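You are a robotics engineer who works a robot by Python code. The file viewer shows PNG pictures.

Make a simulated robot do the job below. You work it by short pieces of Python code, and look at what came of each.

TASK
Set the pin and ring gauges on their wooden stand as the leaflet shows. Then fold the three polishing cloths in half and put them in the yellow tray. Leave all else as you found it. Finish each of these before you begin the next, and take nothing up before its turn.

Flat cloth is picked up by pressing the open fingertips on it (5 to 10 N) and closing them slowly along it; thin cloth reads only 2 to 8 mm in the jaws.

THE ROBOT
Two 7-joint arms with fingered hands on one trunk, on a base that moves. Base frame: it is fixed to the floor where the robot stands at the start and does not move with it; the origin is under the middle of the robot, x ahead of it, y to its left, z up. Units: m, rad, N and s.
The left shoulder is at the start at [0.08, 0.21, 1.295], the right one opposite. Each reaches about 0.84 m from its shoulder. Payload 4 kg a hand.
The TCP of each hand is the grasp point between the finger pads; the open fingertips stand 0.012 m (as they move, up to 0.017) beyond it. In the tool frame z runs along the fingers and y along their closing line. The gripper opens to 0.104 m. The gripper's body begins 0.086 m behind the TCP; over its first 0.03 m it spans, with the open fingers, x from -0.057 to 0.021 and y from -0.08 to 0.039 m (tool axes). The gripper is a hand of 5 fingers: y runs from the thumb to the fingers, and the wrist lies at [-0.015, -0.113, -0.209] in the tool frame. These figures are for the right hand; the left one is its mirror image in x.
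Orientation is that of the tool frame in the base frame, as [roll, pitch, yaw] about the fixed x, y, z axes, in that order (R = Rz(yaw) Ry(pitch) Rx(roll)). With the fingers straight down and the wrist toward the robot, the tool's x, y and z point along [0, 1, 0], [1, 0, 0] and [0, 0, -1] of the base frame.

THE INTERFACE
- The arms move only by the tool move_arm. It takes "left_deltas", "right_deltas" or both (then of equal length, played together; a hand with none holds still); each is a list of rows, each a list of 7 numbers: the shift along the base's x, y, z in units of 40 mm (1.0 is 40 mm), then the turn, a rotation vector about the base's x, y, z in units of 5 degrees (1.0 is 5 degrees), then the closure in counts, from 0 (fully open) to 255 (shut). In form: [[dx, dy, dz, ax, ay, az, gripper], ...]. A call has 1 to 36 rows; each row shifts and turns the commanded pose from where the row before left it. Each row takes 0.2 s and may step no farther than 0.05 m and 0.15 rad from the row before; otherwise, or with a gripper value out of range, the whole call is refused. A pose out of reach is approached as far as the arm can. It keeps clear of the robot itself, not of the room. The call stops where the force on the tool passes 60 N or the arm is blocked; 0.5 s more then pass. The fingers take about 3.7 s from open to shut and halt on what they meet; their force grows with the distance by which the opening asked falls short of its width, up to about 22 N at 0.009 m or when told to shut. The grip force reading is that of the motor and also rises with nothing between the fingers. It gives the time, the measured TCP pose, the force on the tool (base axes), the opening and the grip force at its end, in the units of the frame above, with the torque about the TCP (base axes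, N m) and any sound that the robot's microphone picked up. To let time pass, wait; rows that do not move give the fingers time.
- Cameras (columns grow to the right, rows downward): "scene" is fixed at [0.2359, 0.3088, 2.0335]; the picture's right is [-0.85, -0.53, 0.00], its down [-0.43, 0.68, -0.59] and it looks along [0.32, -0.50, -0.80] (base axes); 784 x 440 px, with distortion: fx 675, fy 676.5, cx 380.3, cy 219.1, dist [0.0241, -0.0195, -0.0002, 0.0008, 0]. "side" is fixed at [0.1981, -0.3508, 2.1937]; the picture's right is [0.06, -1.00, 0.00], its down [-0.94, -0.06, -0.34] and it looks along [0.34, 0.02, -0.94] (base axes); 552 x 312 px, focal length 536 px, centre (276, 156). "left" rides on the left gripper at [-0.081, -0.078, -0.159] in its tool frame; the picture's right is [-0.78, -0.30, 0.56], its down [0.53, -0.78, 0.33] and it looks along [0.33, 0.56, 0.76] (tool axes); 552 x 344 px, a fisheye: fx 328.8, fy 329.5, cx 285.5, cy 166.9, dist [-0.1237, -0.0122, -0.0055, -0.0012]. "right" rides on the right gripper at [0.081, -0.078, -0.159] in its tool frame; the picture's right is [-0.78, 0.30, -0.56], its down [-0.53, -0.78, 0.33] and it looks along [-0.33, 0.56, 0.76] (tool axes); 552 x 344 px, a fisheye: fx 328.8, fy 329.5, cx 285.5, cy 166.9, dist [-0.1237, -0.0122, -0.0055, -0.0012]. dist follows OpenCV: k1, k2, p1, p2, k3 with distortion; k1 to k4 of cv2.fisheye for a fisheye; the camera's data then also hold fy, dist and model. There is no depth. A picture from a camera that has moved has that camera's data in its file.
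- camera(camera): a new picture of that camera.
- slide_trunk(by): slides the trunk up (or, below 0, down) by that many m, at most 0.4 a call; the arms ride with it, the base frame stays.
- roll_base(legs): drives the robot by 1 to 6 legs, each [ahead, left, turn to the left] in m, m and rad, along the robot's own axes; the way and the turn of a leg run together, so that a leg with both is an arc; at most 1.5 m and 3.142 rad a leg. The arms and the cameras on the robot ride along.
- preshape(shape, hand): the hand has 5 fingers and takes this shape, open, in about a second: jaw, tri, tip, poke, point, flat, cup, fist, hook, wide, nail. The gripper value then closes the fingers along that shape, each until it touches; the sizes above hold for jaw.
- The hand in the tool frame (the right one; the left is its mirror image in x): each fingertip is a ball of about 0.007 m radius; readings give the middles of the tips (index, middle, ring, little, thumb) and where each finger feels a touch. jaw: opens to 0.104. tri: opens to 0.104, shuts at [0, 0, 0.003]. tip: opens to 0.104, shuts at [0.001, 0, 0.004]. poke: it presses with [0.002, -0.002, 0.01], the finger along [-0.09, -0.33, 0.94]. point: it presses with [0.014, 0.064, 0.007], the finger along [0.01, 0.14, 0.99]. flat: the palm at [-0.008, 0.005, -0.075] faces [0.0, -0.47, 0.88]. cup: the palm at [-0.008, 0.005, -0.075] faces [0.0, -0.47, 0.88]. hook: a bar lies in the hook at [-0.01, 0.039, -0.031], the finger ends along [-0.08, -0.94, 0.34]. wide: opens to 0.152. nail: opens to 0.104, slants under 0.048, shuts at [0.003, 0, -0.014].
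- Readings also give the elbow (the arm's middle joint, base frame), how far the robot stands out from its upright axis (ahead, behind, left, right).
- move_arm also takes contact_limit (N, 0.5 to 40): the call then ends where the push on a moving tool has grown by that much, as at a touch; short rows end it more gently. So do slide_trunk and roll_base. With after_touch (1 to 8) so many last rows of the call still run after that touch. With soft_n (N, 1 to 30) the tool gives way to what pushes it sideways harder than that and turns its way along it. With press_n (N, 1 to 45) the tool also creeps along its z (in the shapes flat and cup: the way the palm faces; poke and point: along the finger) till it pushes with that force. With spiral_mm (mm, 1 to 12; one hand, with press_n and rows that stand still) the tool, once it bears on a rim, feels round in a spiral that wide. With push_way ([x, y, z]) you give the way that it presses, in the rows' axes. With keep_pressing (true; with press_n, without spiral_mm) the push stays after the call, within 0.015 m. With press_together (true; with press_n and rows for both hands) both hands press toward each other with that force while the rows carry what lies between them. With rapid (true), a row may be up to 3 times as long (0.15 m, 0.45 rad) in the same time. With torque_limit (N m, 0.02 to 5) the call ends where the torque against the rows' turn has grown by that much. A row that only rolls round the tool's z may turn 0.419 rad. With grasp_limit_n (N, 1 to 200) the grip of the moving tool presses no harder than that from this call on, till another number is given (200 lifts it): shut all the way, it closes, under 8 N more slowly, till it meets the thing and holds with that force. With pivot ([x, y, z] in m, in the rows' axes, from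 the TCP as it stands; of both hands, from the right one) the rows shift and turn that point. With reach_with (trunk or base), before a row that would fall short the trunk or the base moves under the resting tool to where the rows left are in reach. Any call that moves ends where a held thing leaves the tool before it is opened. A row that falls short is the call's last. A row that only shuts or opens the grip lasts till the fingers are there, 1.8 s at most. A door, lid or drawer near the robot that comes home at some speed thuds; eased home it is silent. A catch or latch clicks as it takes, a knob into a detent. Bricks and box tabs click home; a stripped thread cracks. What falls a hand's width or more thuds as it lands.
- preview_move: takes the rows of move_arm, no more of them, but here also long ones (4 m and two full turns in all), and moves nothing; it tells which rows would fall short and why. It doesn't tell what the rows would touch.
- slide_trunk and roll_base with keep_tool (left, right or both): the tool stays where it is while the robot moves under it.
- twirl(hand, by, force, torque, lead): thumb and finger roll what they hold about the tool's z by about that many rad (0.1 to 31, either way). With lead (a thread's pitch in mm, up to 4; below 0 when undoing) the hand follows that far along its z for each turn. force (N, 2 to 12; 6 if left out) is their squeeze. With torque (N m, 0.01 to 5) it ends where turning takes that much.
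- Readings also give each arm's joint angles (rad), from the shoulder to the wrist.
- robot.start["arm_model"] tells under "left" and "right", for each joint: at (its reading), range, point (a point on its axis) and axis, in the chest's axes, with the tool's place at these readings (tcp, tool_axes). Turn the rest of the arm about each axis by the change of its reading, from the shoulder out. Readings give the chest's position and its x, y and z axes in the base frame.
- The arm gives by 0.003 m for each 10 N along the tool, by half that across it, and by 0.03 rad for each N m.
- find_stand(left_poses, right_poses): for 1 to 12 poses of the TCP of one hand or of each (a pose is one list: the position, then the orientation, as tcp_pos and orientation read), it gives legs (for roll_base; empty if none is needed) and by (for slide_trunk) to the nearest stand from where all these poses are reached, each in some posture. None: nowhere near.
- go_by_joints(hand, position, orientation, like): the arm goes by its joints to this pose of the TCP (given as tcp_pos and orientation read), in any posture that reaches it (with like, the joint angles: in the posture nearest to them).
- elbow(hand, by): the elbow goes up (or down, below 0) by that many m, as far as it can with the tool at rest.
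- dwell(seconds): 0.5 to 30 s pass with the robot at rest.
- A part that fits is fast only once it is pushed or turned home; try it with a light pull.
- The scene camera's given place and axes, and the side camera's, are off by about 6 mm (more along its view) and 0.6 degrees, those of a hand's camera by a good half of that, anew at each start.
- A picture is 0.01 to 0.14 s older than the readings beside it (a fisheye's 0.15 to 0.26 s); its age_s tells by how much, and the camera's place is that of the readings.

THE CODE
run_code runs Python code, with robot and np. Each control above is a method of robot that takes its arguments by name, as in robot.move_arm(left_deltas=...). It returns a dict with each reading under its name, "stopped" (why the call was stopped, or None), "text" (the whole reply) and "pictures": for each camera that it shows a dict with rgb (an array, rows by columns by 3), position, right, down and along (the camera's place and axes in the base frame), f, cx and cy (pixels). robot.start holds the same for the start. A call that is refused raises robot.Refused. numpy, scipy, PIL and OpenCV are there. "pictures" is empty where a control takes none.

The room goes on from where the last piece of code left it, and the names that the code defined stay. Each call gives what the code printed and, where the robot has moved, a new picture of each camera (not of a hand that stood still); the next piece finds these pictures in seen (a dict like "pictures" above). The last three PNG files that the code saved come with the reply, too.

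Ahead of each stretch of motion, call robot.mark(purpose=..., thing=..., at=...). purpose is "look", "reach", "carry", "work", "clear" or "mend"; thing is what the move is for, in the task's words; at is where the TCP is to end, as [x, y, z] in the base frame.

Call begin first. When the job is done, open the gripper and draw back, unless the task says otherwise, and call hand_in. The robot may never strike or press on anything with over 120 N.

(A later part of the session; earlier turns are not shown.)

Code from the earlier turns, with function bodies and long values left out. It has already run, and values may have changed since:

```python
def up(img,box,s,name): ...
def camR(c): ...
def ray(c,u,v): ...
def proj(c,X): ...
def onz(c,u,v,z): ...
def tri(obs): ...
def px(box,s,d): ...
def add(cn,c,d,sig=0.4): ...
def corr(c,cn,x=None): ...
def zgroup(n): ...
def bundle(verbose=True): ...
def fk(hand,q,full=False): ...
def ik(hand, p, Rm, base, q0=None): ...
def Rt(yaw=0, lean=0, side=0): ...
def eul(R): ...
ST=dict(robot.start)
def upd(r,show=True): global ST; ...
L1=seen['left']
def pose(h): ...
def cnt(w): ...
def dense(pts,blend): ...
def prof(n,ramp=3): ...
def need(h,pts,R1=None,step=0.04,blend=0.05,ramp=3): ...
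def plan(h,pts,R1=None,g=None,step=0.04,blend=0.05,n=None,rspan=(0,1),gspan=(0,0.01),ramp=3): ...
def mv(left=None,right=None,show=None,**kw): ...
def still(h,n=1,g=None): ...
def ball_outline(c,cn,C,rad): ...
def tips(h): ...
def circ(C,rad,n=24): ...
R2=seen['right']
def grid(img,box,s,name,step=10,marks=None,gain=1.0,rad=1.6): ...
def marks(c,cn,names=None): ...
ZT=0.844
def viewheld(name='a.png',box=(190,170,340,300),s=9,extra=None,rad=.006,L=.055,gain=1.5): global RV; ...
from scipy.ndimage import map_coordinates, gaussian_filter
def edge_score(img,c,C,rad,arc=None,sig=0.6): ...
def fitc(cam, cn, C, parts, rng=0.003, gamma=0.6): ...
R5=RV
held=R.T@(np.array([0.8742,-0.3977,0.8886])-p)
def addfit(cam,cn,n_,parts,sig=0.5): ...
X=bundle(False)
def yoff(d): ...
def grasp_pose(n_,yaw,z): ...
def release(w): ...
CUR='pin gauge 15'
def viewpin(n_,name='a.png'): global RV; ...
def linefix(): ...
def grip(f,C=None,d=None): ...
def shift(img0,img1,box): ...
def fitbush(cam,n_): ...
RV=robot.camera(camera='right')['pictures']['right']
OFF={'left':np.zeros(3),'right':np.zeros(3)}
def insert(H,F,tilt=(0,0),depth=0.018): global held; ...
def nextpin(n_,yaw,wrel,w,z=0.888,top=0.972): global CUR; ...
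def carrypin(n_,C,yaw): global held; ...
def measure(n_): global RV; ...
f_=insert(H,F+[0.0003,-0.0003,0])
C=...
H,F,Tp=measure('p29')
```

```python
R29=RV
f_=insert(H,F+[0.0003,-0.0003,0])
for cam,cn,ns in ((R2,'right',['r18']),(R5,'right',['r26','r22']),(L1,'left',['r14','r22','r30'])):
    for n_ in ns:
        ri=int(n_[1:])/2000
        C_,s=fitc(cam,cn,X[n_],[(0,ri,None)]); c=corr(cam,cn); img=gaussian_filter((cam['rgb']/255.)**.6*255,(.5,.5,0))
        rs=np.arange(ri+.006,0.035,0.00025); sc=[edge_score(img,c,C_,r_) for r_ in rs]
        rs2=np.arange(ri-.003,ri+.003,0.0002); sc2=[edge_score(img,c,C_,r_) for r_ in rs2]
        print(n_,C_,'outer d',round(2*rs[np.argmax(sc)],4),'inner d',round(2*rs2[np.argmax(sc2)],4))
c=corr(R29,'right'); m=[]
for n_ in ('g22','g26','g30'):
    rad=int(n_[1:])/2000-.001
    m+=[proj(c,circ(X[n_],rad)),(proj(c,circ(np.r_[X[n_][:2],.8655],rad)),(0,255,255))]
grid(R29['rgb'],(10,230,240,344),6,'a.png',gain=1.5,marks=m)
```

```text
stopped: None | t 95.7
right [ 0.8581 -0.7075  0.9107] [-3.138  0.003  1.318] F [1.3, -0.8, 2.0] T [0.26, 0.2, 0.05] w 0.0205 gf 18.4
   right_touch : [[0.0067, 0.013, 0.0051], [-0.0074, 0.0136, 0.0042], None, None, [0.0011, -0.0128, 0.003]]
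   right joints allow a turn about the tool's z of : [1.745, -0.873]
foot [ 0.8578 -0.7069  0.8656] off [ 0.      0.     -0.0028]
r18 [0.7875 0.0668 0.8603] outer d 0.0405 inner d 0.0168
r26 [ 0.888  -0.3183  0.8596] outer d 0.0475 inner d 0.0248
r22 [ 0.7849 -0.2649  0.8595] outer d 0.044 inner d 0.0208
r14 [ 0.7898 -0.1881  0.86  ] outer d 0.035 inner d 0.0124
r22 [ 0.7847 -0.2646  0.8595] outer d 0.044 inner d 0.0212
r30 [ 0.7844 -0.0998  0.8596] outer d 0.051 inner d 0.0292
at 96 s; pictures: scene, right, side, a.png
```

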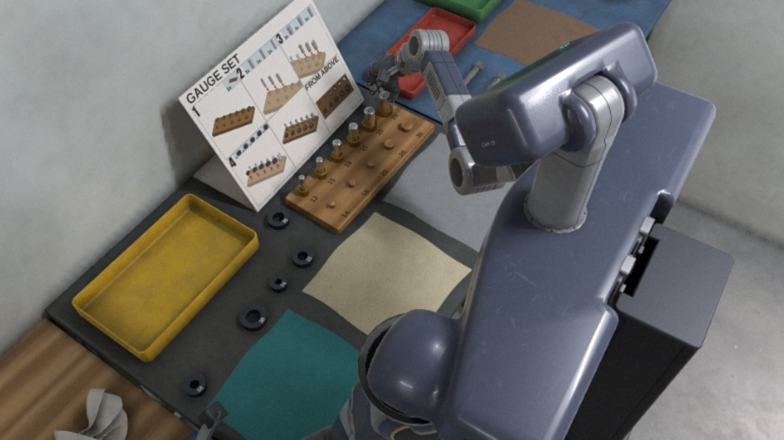

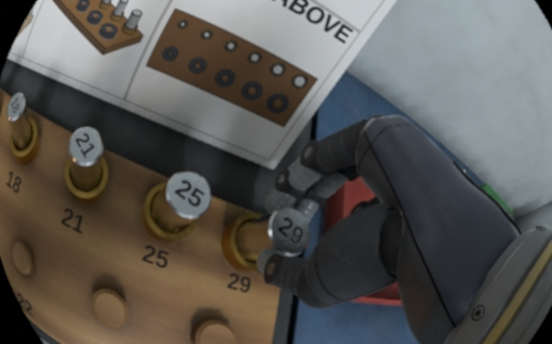

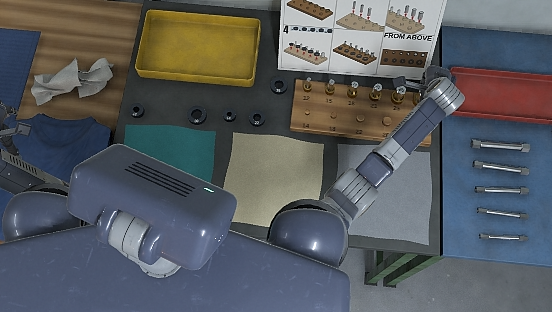

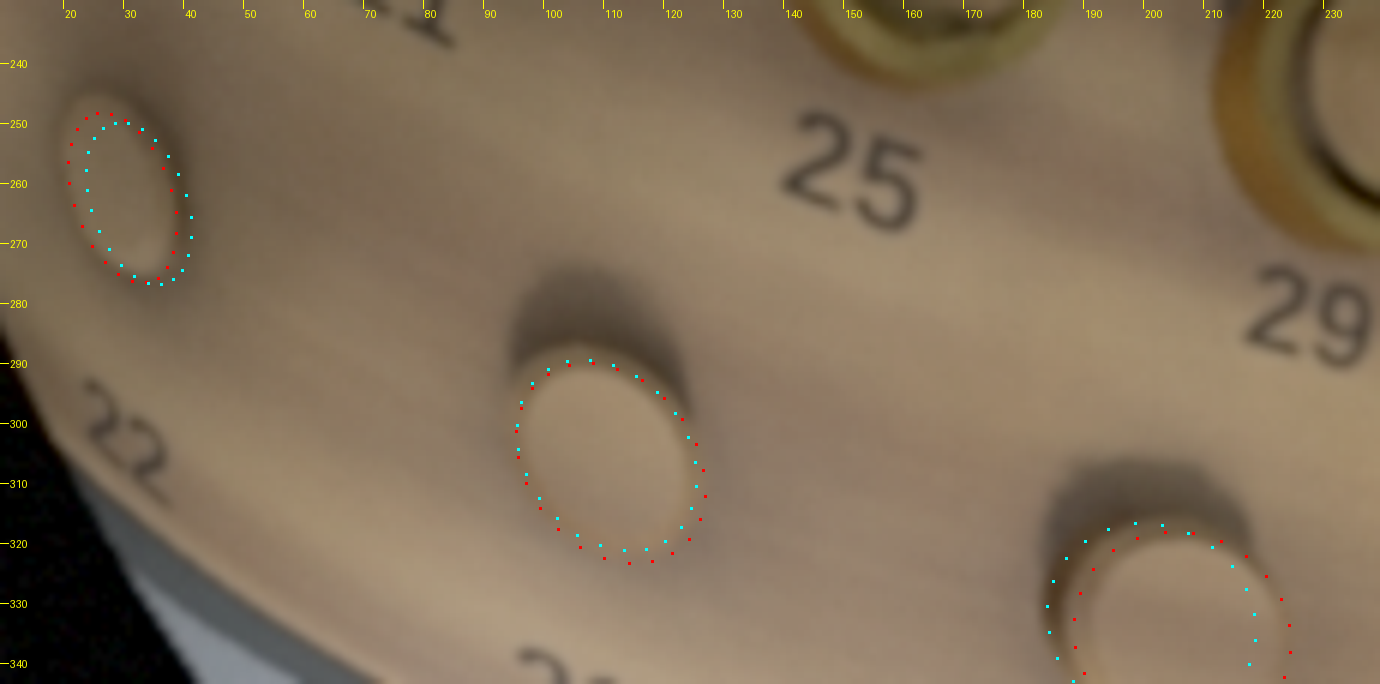

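```python
for k,n_ in enumerate(('g14','g18','g22','g26','g30')): X[n_]=X[n_]+[0.0006+0.0003*k,0,0]
for n_,v in dict(b12=(0.8768,-0.3974),b15=(0.8730,-0.4593),b18=(0.8693,-0.5213),b21=(0.8655,-0.5830),b25=(0.8618,-0.6447),b29=(0.8580,-0.7066)).items(): X[n_][:2]=v
def dia(n_): return int(n_[1:])/1000+(0.022 if n_[0]=='r' else 0)
def grasp_pose(n_,yaw,z):
    Rg=Rt(yaw)
    return np.r_[X[n_][:2],z]-Rg@[-0.0004,yoff(dia(n_)),0],Rg
def viewring(n_,name='a.png',C0=None):
    global RV
    RV=robot.camera(camera='right')['pictures']['right']; c=corr(RV,'right'); ri=int(n_[1:])/2000
    C0=X[n_] if C0 is None else C0
    C,s=fitc(RV,'right',C0,[(0,ri-0.0005,None),(0,ri+.011,(120,220))])
    p,R=pose('right')
    print('fit',C,'model',C0,'in tool',R.T@(C-p),'want',[-0.0004,round(yoff(dia(n_)),4)])
    grid(RV['rgb'],(200,160,360,300),8,name,gain=1.9,marks=[proj(c,circ(C,ri)),proj(c,circ(C,ri+.011)),(proj(c,circ(C-[0,0,.0156],ri+.011)),(0,255,255))])
    return C
nextpin('r14',5,0.042,0.048,z=0.860,top=0.965)
C=viewring('r14')
print(ST['right_fingertips'])
```

```text
stopped: None | t 102.7
right [ 0.789  -0.1884  0.8596] [ 3.136 -0.004  1.658] F [0.2, 0.6, 0.7] T [0.02, 0.18, -0.02] w 0.0464 gf 0.1
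   left_mean force : [0.87, -0.95, 0.38]
   right_mean force : [0.37, 0.91, 0.74]
   right joints allow a turn about the tool's z of : [2.094, -2.443]
[ 0.7898 -0.1879  0.86  ] [ 0.      0.     -0.0024]
fit [ 0.79   -0.1895  0.86  ] model [ 0.7902 -0.1883  0.86  ] in tool [-0.0012  0.0009 -0.0004] want [-0.0004, np.float64(0.0003)]
[[0.0076, 0.0314, 0.0041], [-0.0085, 0.0315, 0.0036], [-0.0251, -0.0087, -0.0554], [-0.0356, -0.0075, -0.0609], [0.0001, -0.0302, 0.0033]]
at 103 s; pictures: scene, right, side, a.png
```

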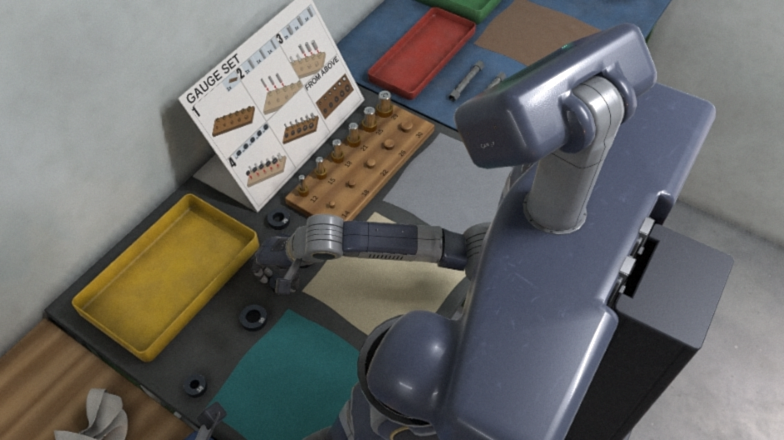

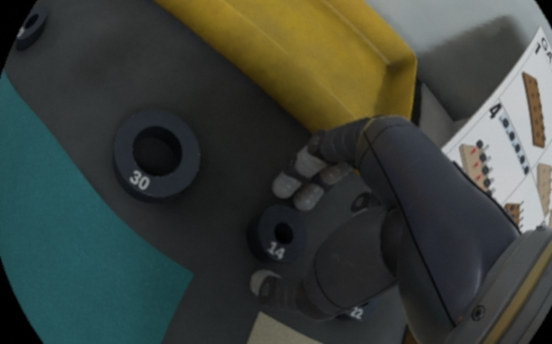

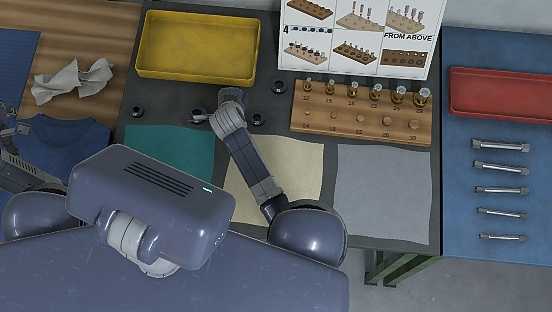

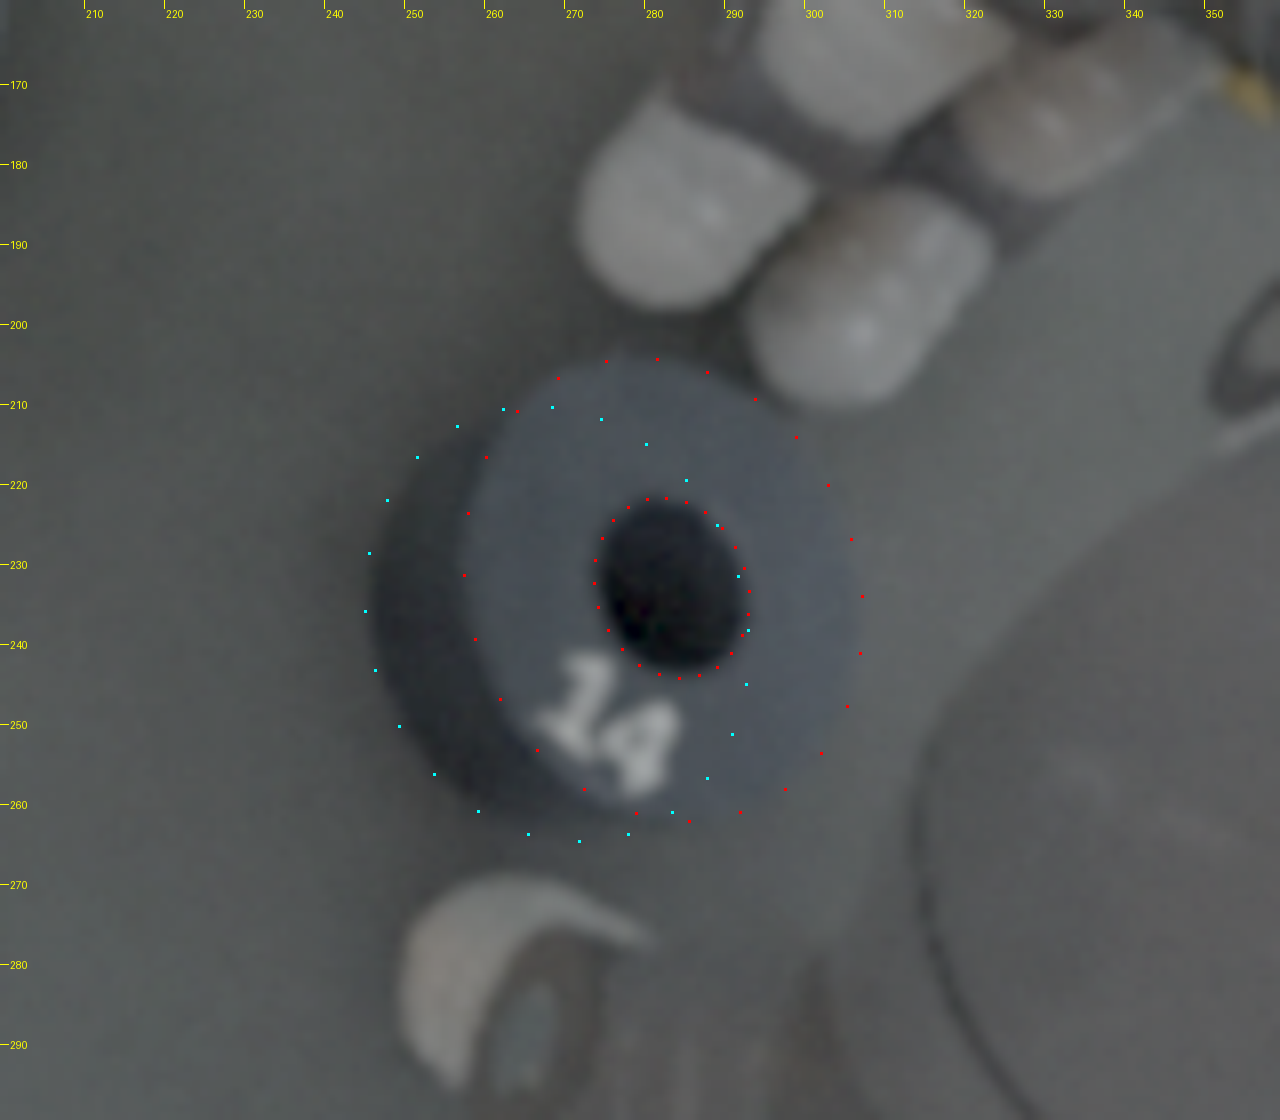

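```python
def gripring(n_,C,f=14,z=0.857):
    p,R=pose('right'); d=dia(n_); e=R.T@(C-p)-[-0.0004,yoff(d),0]; e[2]=0; e=R@e; e[2]=z-p[2]
    rows=[list(e/.04)+[0,0,0,cnt(d+0.006)]] if np.linalg.norm(e)>0.001 else []
    r=mv(right=rows+still('right',2,255),grasp_limit_n=f); print(ST['right_fingertips']); return r
def carryring(n_,C,yaw,gap=0.042,via=None):
    global held
    pg,Rg=pose('right'); held=np.array([0,0,pg[2]-ZT])
    Rb=Rt(yaw); tgt=X['g'+n_[1:]]+[0,0,gap]-Rb@held
    robot.mark(purpose='carry',thing=CUR,at=list(tgt-[0,0,gap+0.011]))
    rr=plan('right',[np.r_[pg[:2],0.94]]+(via or [])+[np.r_[tgt[:2]+0.25*(pg[:2]-tgt[:2]),0.95],tgt],Rb,blend=0.05,step=0.035,rspan=(0.1,0.85))
    t=robot.preview_move(right_deltas=rr)['text']
    if not t.startswith('every row'): print(t); return
    return mv(right=rr+still('right',3))
def measring(n_):
    global RV
    RV=robot.camera(camera='right')['pictures']['right']; c=corr(RV,'right'); ri=int(n_[1:])/2000; p,R=pose('right')
    B=p+R@held; Tp,s=fitc(RV,'right',B+[0,0,.015],[(0,ri-0.0005,None),(0,ri+.011,(120,220))])
    Bf,s2=fitc(RV,'right',np.r_[Tp[:2],B[2]],[(0,ri+.011,(100,250))])
    gn='g'+n_[1:]; G,s3=fitc(RV,'right',X[gn],[(-0.001,ri-0.001,(90,270)),(-0.011,ri-0.001,(90,250))],rng=0.002)
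    print('ring top',Tp,np.round((Tp-B)*1000,1),'bottom',Bf,'peg',G,np.round((G-X[gn])*1000,1),round(s3,1))
    m=[proj(c,circ(Tp,ri)),proj(c,circ(Tp,ri+.011)),(proj(c,circ(Bf,ri+.011)),(0,255,255)),proj(c,circ(G-[0,0,.001],ri-.001,12)),(proj(c,circ(G-[0,0,.011],ri-.001,12)),(0,255,255))]
    grid(RV['rgb'],(190,180,340,300),9,'a.png',gain=1.7,marks=m)
    return G,Tp,Bf
gripring('r14',C)
carryring('r14',C,0)
G,Tp,Bf=measring('r14')
```

```text
stopped: None | t 104.6
right [ 0.7898 -0.1893  0.8575] [ 3.136 -0.004  1.658] F [0.1, 0.6, 1.6] T [-0.01, 0.02, 0.08] w 0.0296 gf 9.2
   left_mean force : [0.88, -0.98, 0.36]
   right_mean force : [0.07, 0.61, 1.58]
   right_touch : [[0.0074, 0.0172, 0.0042], [-0.0071, 0.0157, 0.0041], None, None, [0.0011, -0.017, 0.0033]]
   right joints allow a turn about the tool's z of : [1.92, -2.443]
[[0.0089, 0.0227, 0.0046], [-0.0091, 0.0209, 0.0041], [-0.025, -0.0067, -0.0609], [-0.0361, -0.0077, -0.0672], [-0.0002, -0.023, 0.0036]]
stopped: None | t 107.5
right [ 0.8017 -0.4004  0.9324] [-3.135  0.004  1.569] F [0.3, -0.2, 0.1] T [0.06, 0.31, 0.03] w 0.0276 gf 13.7
   left_mean force : [0.89, -0.78, 0.37]
   right_mean force : [0.44, -0.34, 0.07]
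   right_touch : [[0.0079, 0.0169, 0.004], [-0.0081, 0.0164, 0.0038], None, None, [0.0006, -0.017, 0.0028]]
   right joints allow a turn about the tool's z of : [3.142, -3.316]
ring top [ 0.8004 -0.3987  0.9339] [-1.2  1.7 15. ] bottom [ 0.8004 -0.3999  0.9189] peg [ 0.8025 -0.4002  0.8767] [ 0.8 -0.3  0. ] 10.4
at 108 s; pictures: scene, right, side, a.png
```

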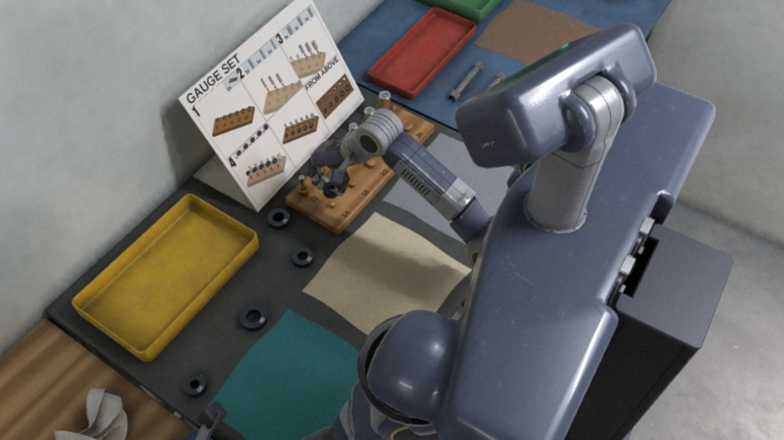

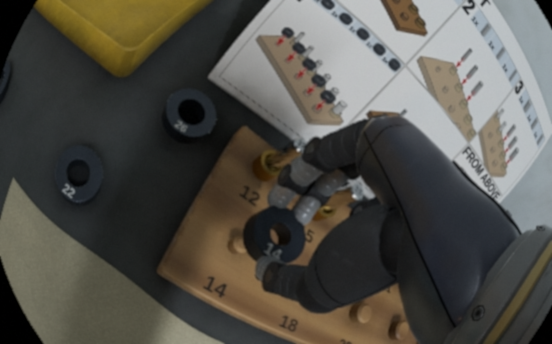

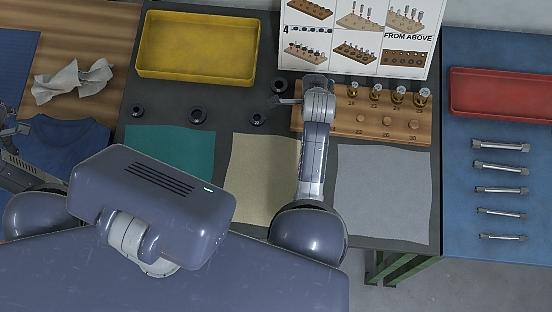

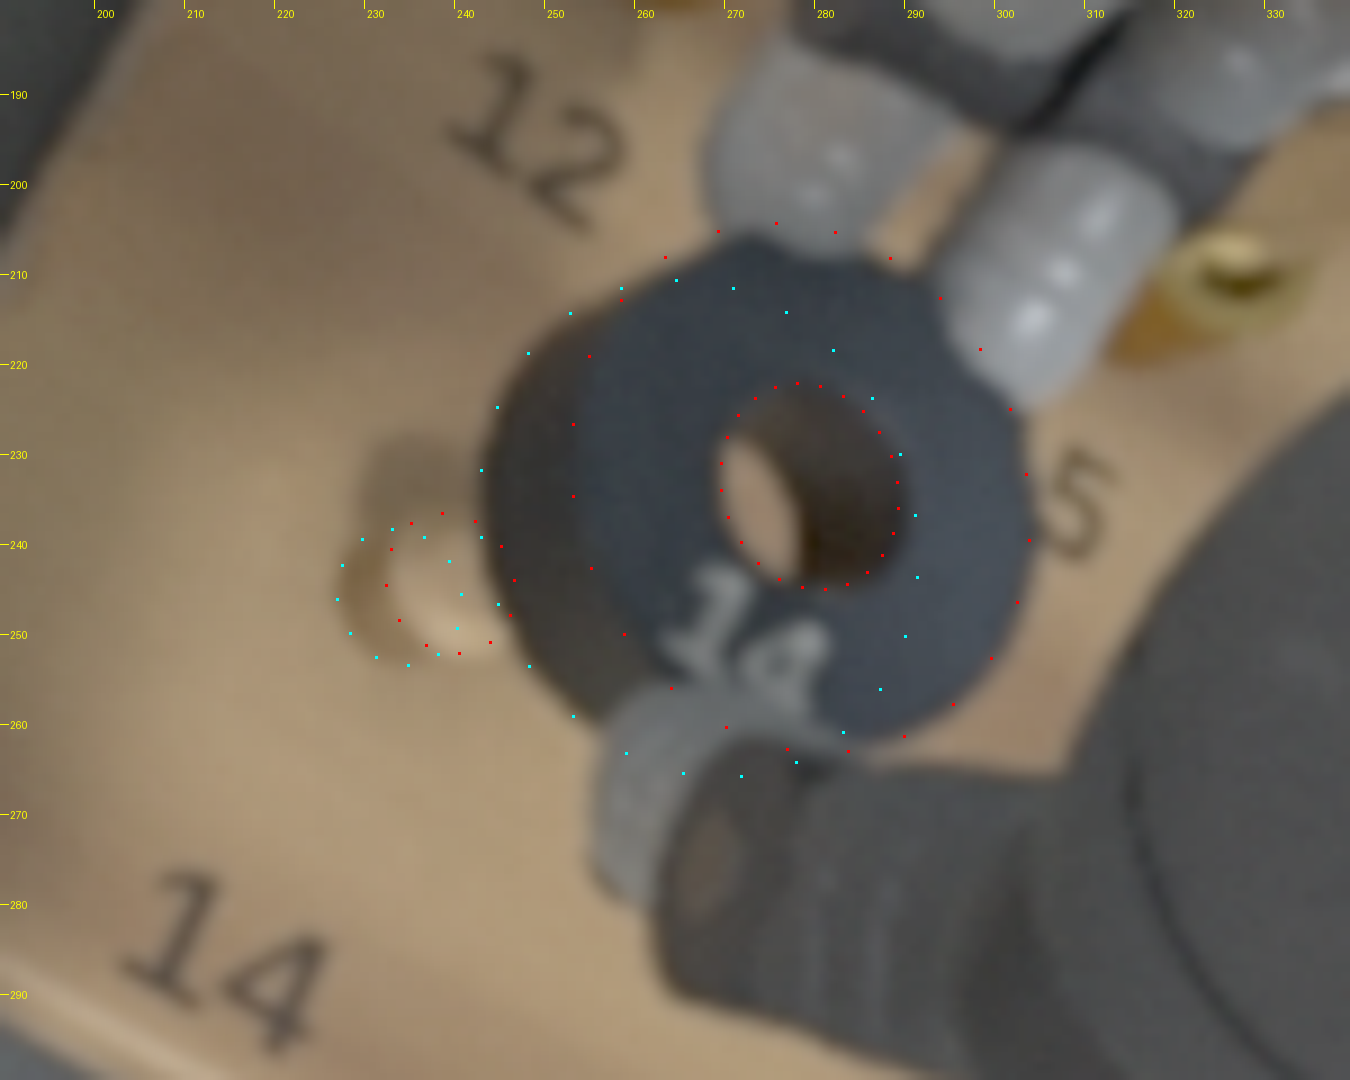

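```python
def setring(G,Tp,Bf):
    global held
    p,R=pose('right'); F=np.r_[(0.4*Tp[:2]+0.6*Bf[:2]),Bf[2]]; held=R.T@(F-p)
    t1=np.array(G)+[0,0,0.012]-R@held; d1=t1-p; dz=0.012+0.0135
    rows=[list(d1/2/.04)+[0,0,0,255]]*2+[[0,0,-dz/5/.04,0,0,0,255]]*5
    r=mv(right=rows,contact_limit=6)
    p,R=pose('right'); OFF['right']=np.array([0,0,0 if r['stopped'] else t1[2]-dz-p[2]])
    print('ring bottom',p+R@held,'off',OFF['right']); return p+R@held
f_=setring(G,Tp,Bf)
RV=robot.camera(camera='right')['pictures']['right']
grid(RV['rgb'],(190,180,340,300),9,'a.png',gain=1.7)
```

```text
stopped: None | t 110.1
right [ 0.8039 -0.4011  0.8791] [3.138 0.    1.569] F [0.0, -0.7, 5.0] T [0.1, -0.06, -0.02] w 0.0277 gf 14.0
   right_touch : [[0.0074, 0.0168, 0.0031], [-0.0082, 0.0166, 0.0029], None, None, [0.0006, -0.0164, 0.0031]]
   right joints allow a turn about the tool's z of : [2.967, -2.967]
ring bottom [ 0.8027 -0.4001  0.8656] off [ 0.      0.     -0.0024]
at 110 s; pictures: scene, right, side, a.png
```

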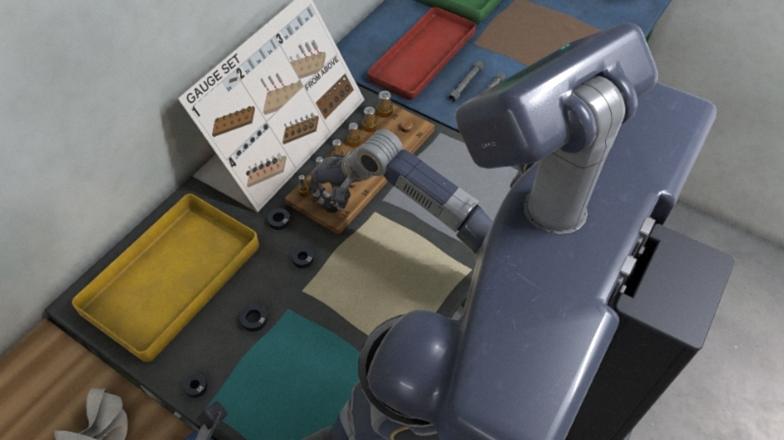

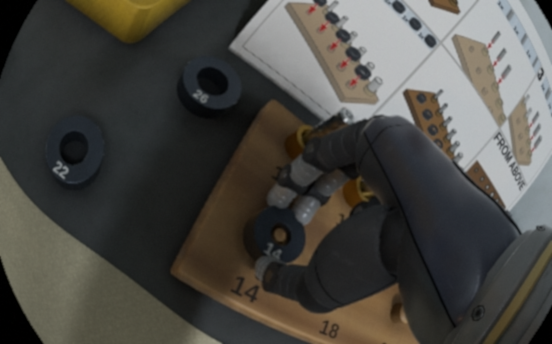

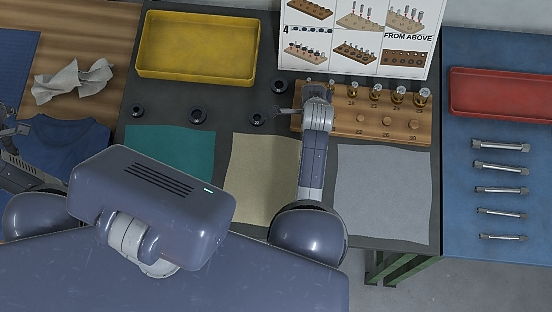

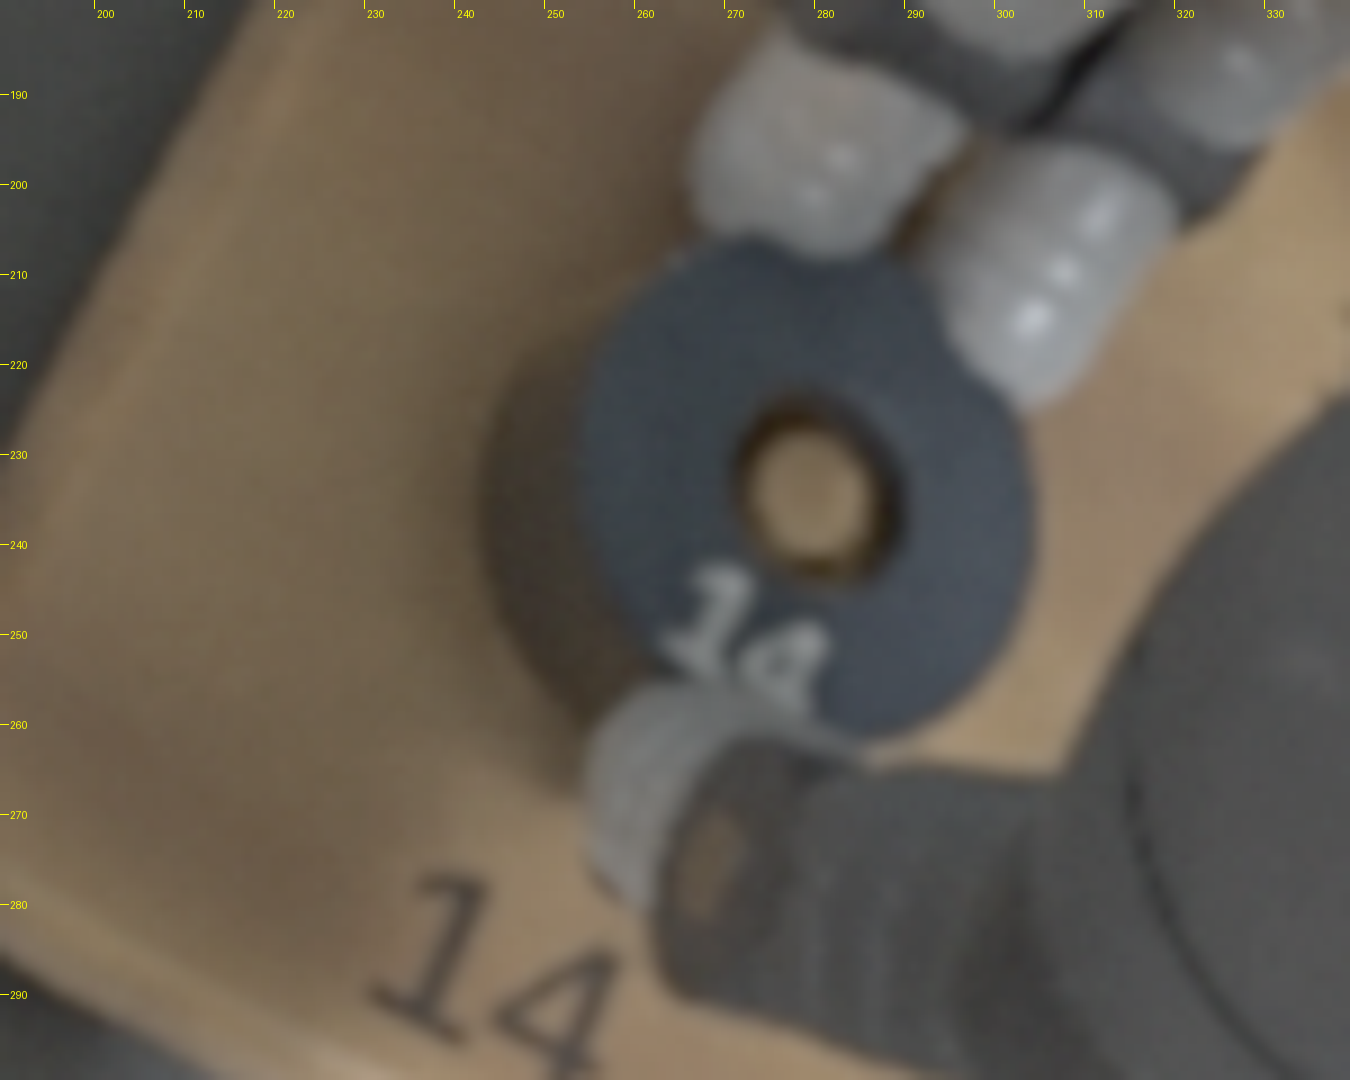

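```python
nextpin('r18',28,0.044,0.052,z=0.858,top=0.93)
C=viewring('r18')
```

```text
stopped: None | t 116.2
right [0.787  0.0675 0.8575] [-3.14   0.     2.058] F [1.1, 0.9, 0.7] T [-0.3, 0.31, 0.07] w 0.0496 gf 0.0
   left_mean force : [0.77, -0.77, 0.96]
   right_mean force : [0.87, 1.02, 0.65]
   right joints allow a turn about the tool's z of : [0.524, -0.873]
[0.7877 0.0667 0.858 ] [ 0.      0.     -0.0022]
fit [0.7885 0.0654 0.8603] model [0.7881 0.0665 0.8603] in tool [-0.0025  0.0003 -0.0028] want [-0.0004, np.float64(0.0003)]
at 116 s; pictures: scene, right, side, a.png
```

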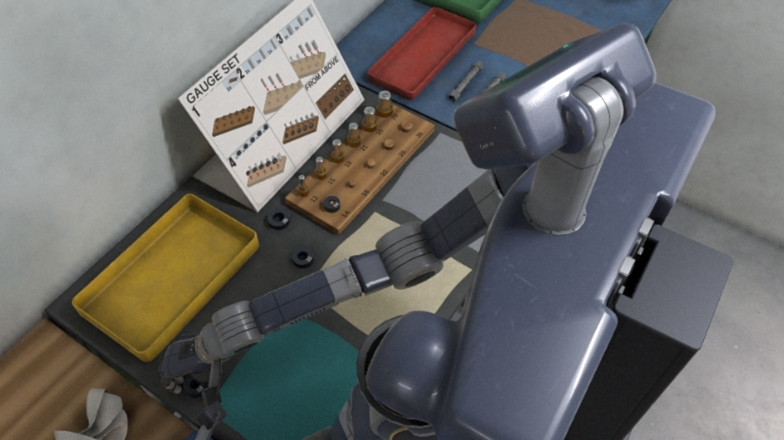

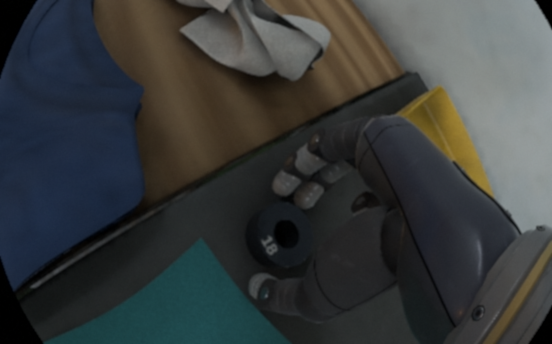

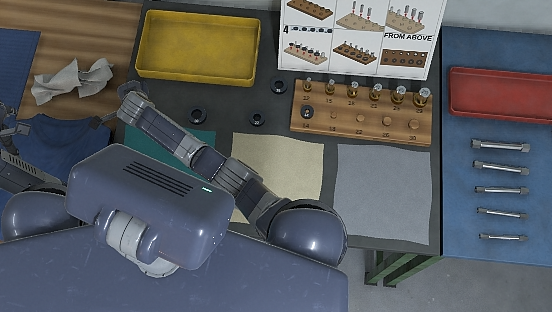

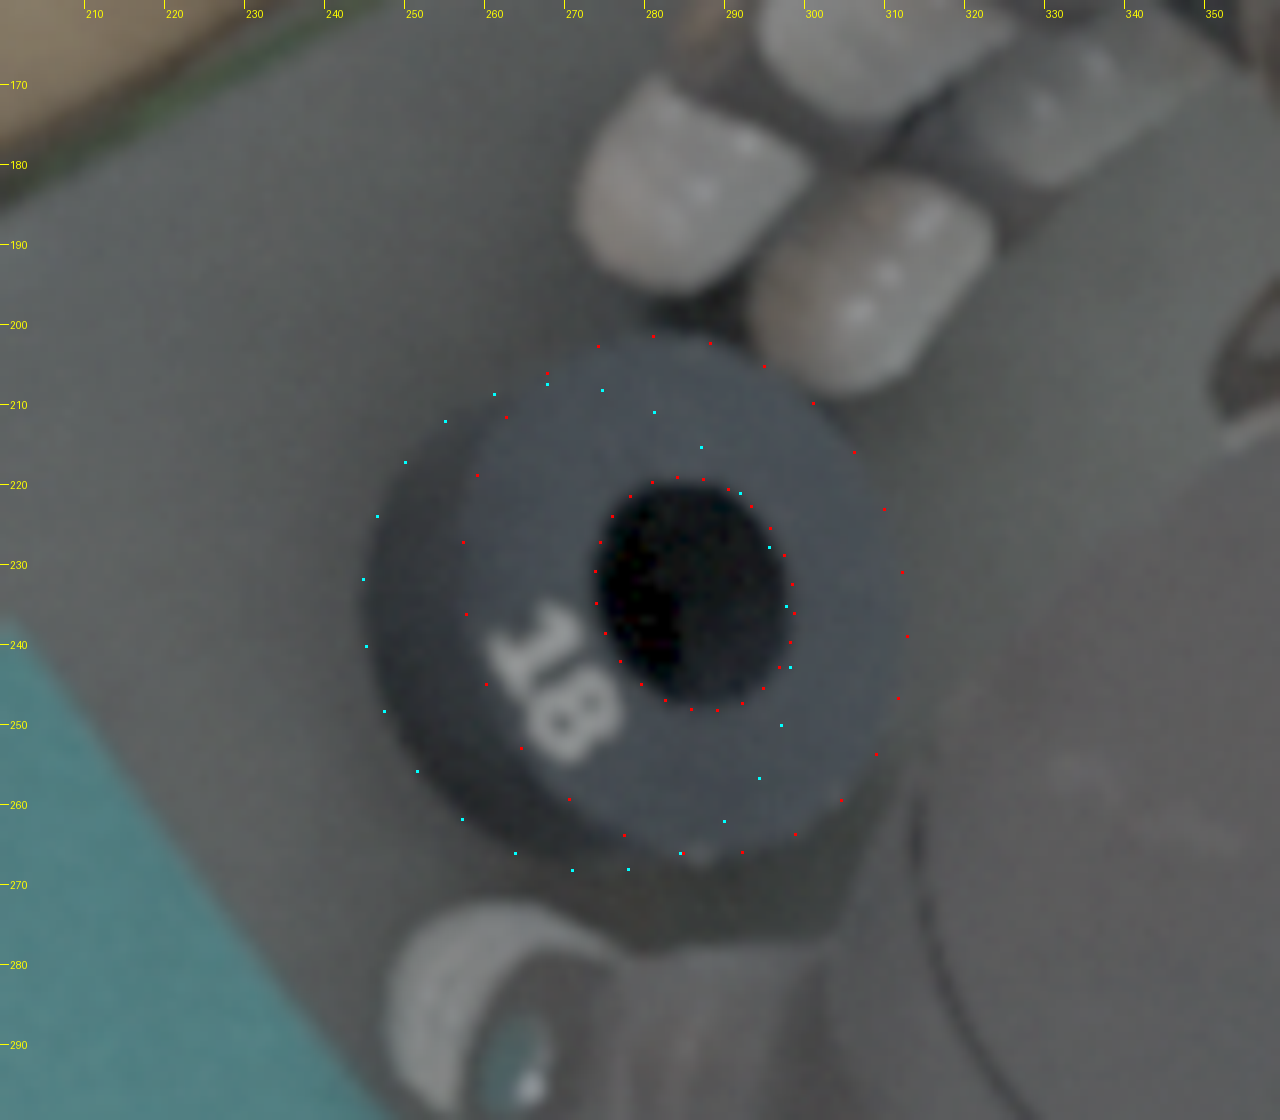

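```python
def carryring(n_,C,yaw,gap=0.042,via=None):
    global held
    pg,Rg=pose('right'); held=np.array([0,0,pg[2]-ZT])
    Rb=Rt(yaw); tgt=X['g'+n_[1:]]+[0.0005,0,gap]-Rb@(held+[0.0008,-0.0008,0])
    robot.mark(purpose='carry',thing=CUR,at=list(tgt-[0,0,gap+0.011]))
    rr=plan('right',[np.r_[pg[:2],0.93]]+(via or [])+[tgt],Rb,blend=0.06,step=0.035,rspan=(0.1,0.9))
    t=robot.preview_move(right_deltas=rr)['text']
    if not t.startswith('every row'): print(t); return
    return mv(right=rr+still('right',3))
gripring('r18',C)
carryring('r18',C,0)
G,Tp,Bf=measring('r18')
```

```text
stopped: None | t 118.0
right [0.7887 0.0656 0.8568] [-3.14   0.     2.058] F [0.3, 1.5, 1.7] T [-0.05, 0.09, -0.05] w 0.034 gf 13.9
   left_mean force : [0.8, -0.75, 0.93]
   right_mean force : [0.46, 1.31, 1.59]
   right_touch : [[0.008, 0.0194, 0.0037], [-0.0076, 0.0194, 0.0026], None, None, [0.0007, -0.0193, 0.0032]]
   right joints allow a turn about the tool's z of : [0.524, -0.873]
[[0.0088, 0.0233, 0.0046], [-0.0078, 0.0228, 0.0023], [-0.0255, -0.0083, -0.0615], [-0.0358, -0.0082, -0.0669], [0.0001, -0.0237, 0.0025]]
stopped: None | t 122.9
right [ 0.7981 -0.4735  0.9322] [-3.136  0.005  1.571] F [-0.3, 0.5, -1.7] T [0.04, -0.11, -0.15] w 0.0331 gf 14.2
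   left_mean force : [0.68, -0.72, 0.9]
   right_mean force : [-0.13, 0.71, -1.47]
   right_touch : [[0.0075, 0.019, 0.0041], [-0.0079, 0.0179, 0.0039], None, None, [0.0006, -0.019, 0.0032]]
   right joints allow a turn about the tool's z of : [3.316, -3.142]
ring top [ 0.7989 -0.4727  0.9344] [ 0.9  0.8 15. ] bottom [ 0.797  -0.4727  0.9194] peg [ 0.7981 -0.4723  0.8767] [ 0.6 -0.5  0. ] 8.9
at 123 s; pictures: scene, right, side, a.png
```

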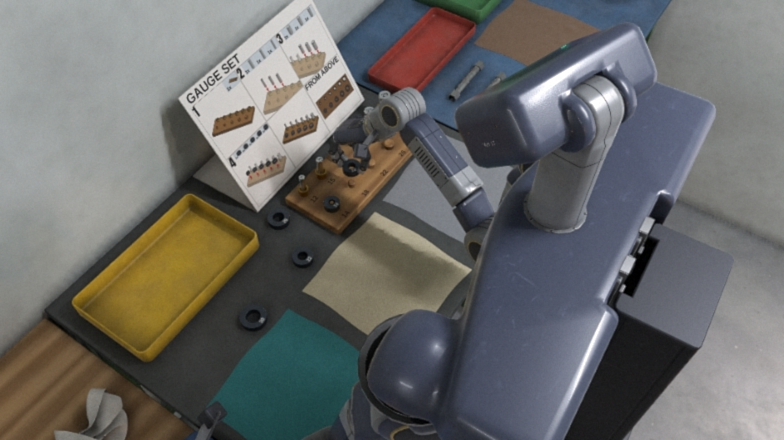

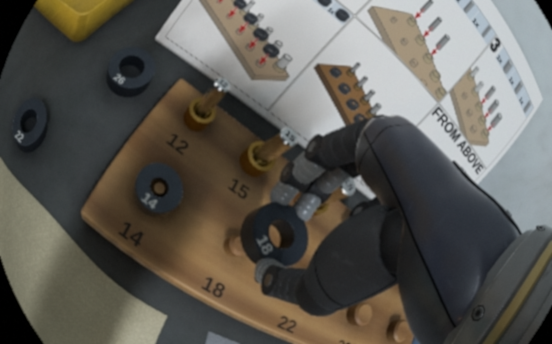

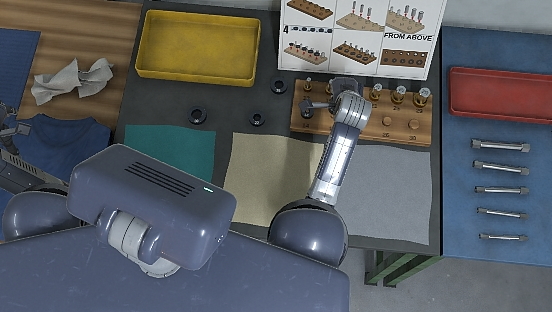

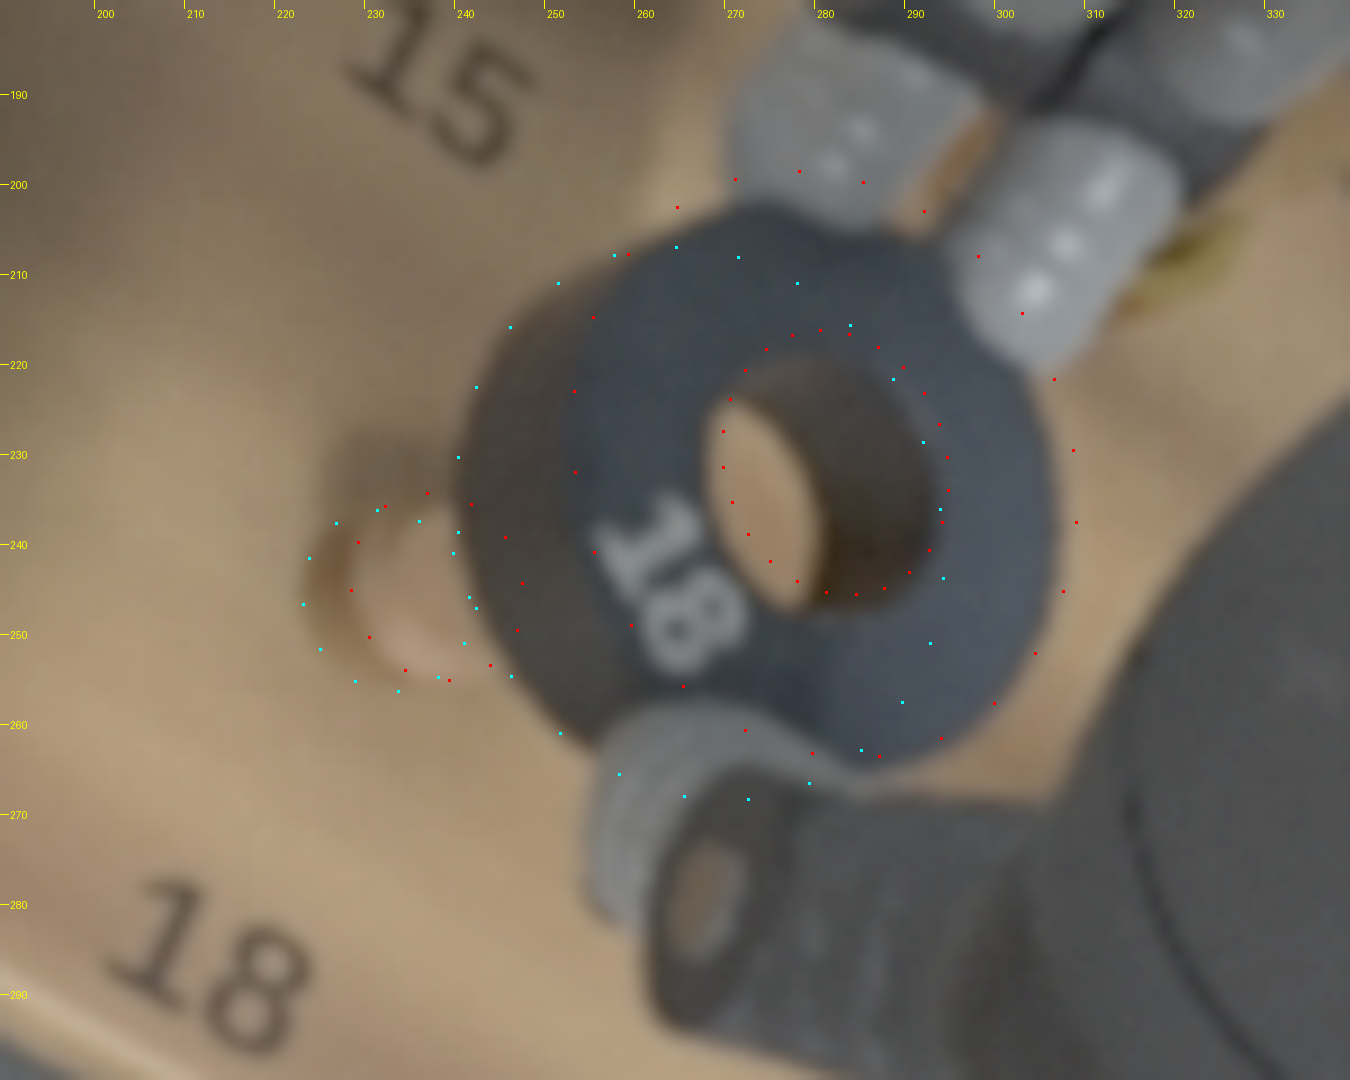

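```python
f_=setring(G,Bf,Bf)
if f_[2]<0.8675:
    nextpin('r22',0,0.048,0.056,z=0.8575,top=0.925)
    C=viewring('r22')
```

```text
stopped: stopped in row 7 (right hand): the force on the tool changed by as much as was asked; the commanded pose now lies on the row's line, as far along as the tool got | t 125.9
right [ 0.7997 -0.4732  0.8795] [3.142 0.    1.571] F [-0.6, 0.1, 2.0] T [0.14, 0.05, -0.01] w 0.0314 gf 13.8
   right_touch : [[0.0079, 0.0194, 0.0038], [-0.0083, 0.0191, 0.0045], None, None, [-0.0002, -0.0191, 0.0035]]
   right joints allow a turn about the tool's z of : [3.142, -2.793]
   stopped in row 7 (right hand) : the force on the tool changed by as much as was asked; the commanded pose now lies on the row's line, as far along as the tool got
ring bottom [ 0.7987 -0.4724  0.8667] off [0 0 0]
stopped: None | t 130.2
right [ 0.7846 -0.2642  0.8563] [3.142 0.003 1.569] F [0.1, 0.1, 2.1] T [0.2, 0.1, -0.02] w 0.0542 gf 0.1
   left_mean force : [0.78, -0.53, 0.42]
   right_mean force : [0.21, 0.22, 1.76]
   right joints allow a turn about the tool's z of : [2.618, -3.142]
[ 0.7849 -0.2644  0.8575] [0.     0.     0.0006]
fit [ 0.7847 -0.2639  0.8595] model [ 0.7851 -0.2648  0.8595] in tool [ 0.0003  0.0001 -0.0032] want [-0.0004, np.float64(0.0002)]
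at 130 s; pictures: scene, right, side, a.png
```

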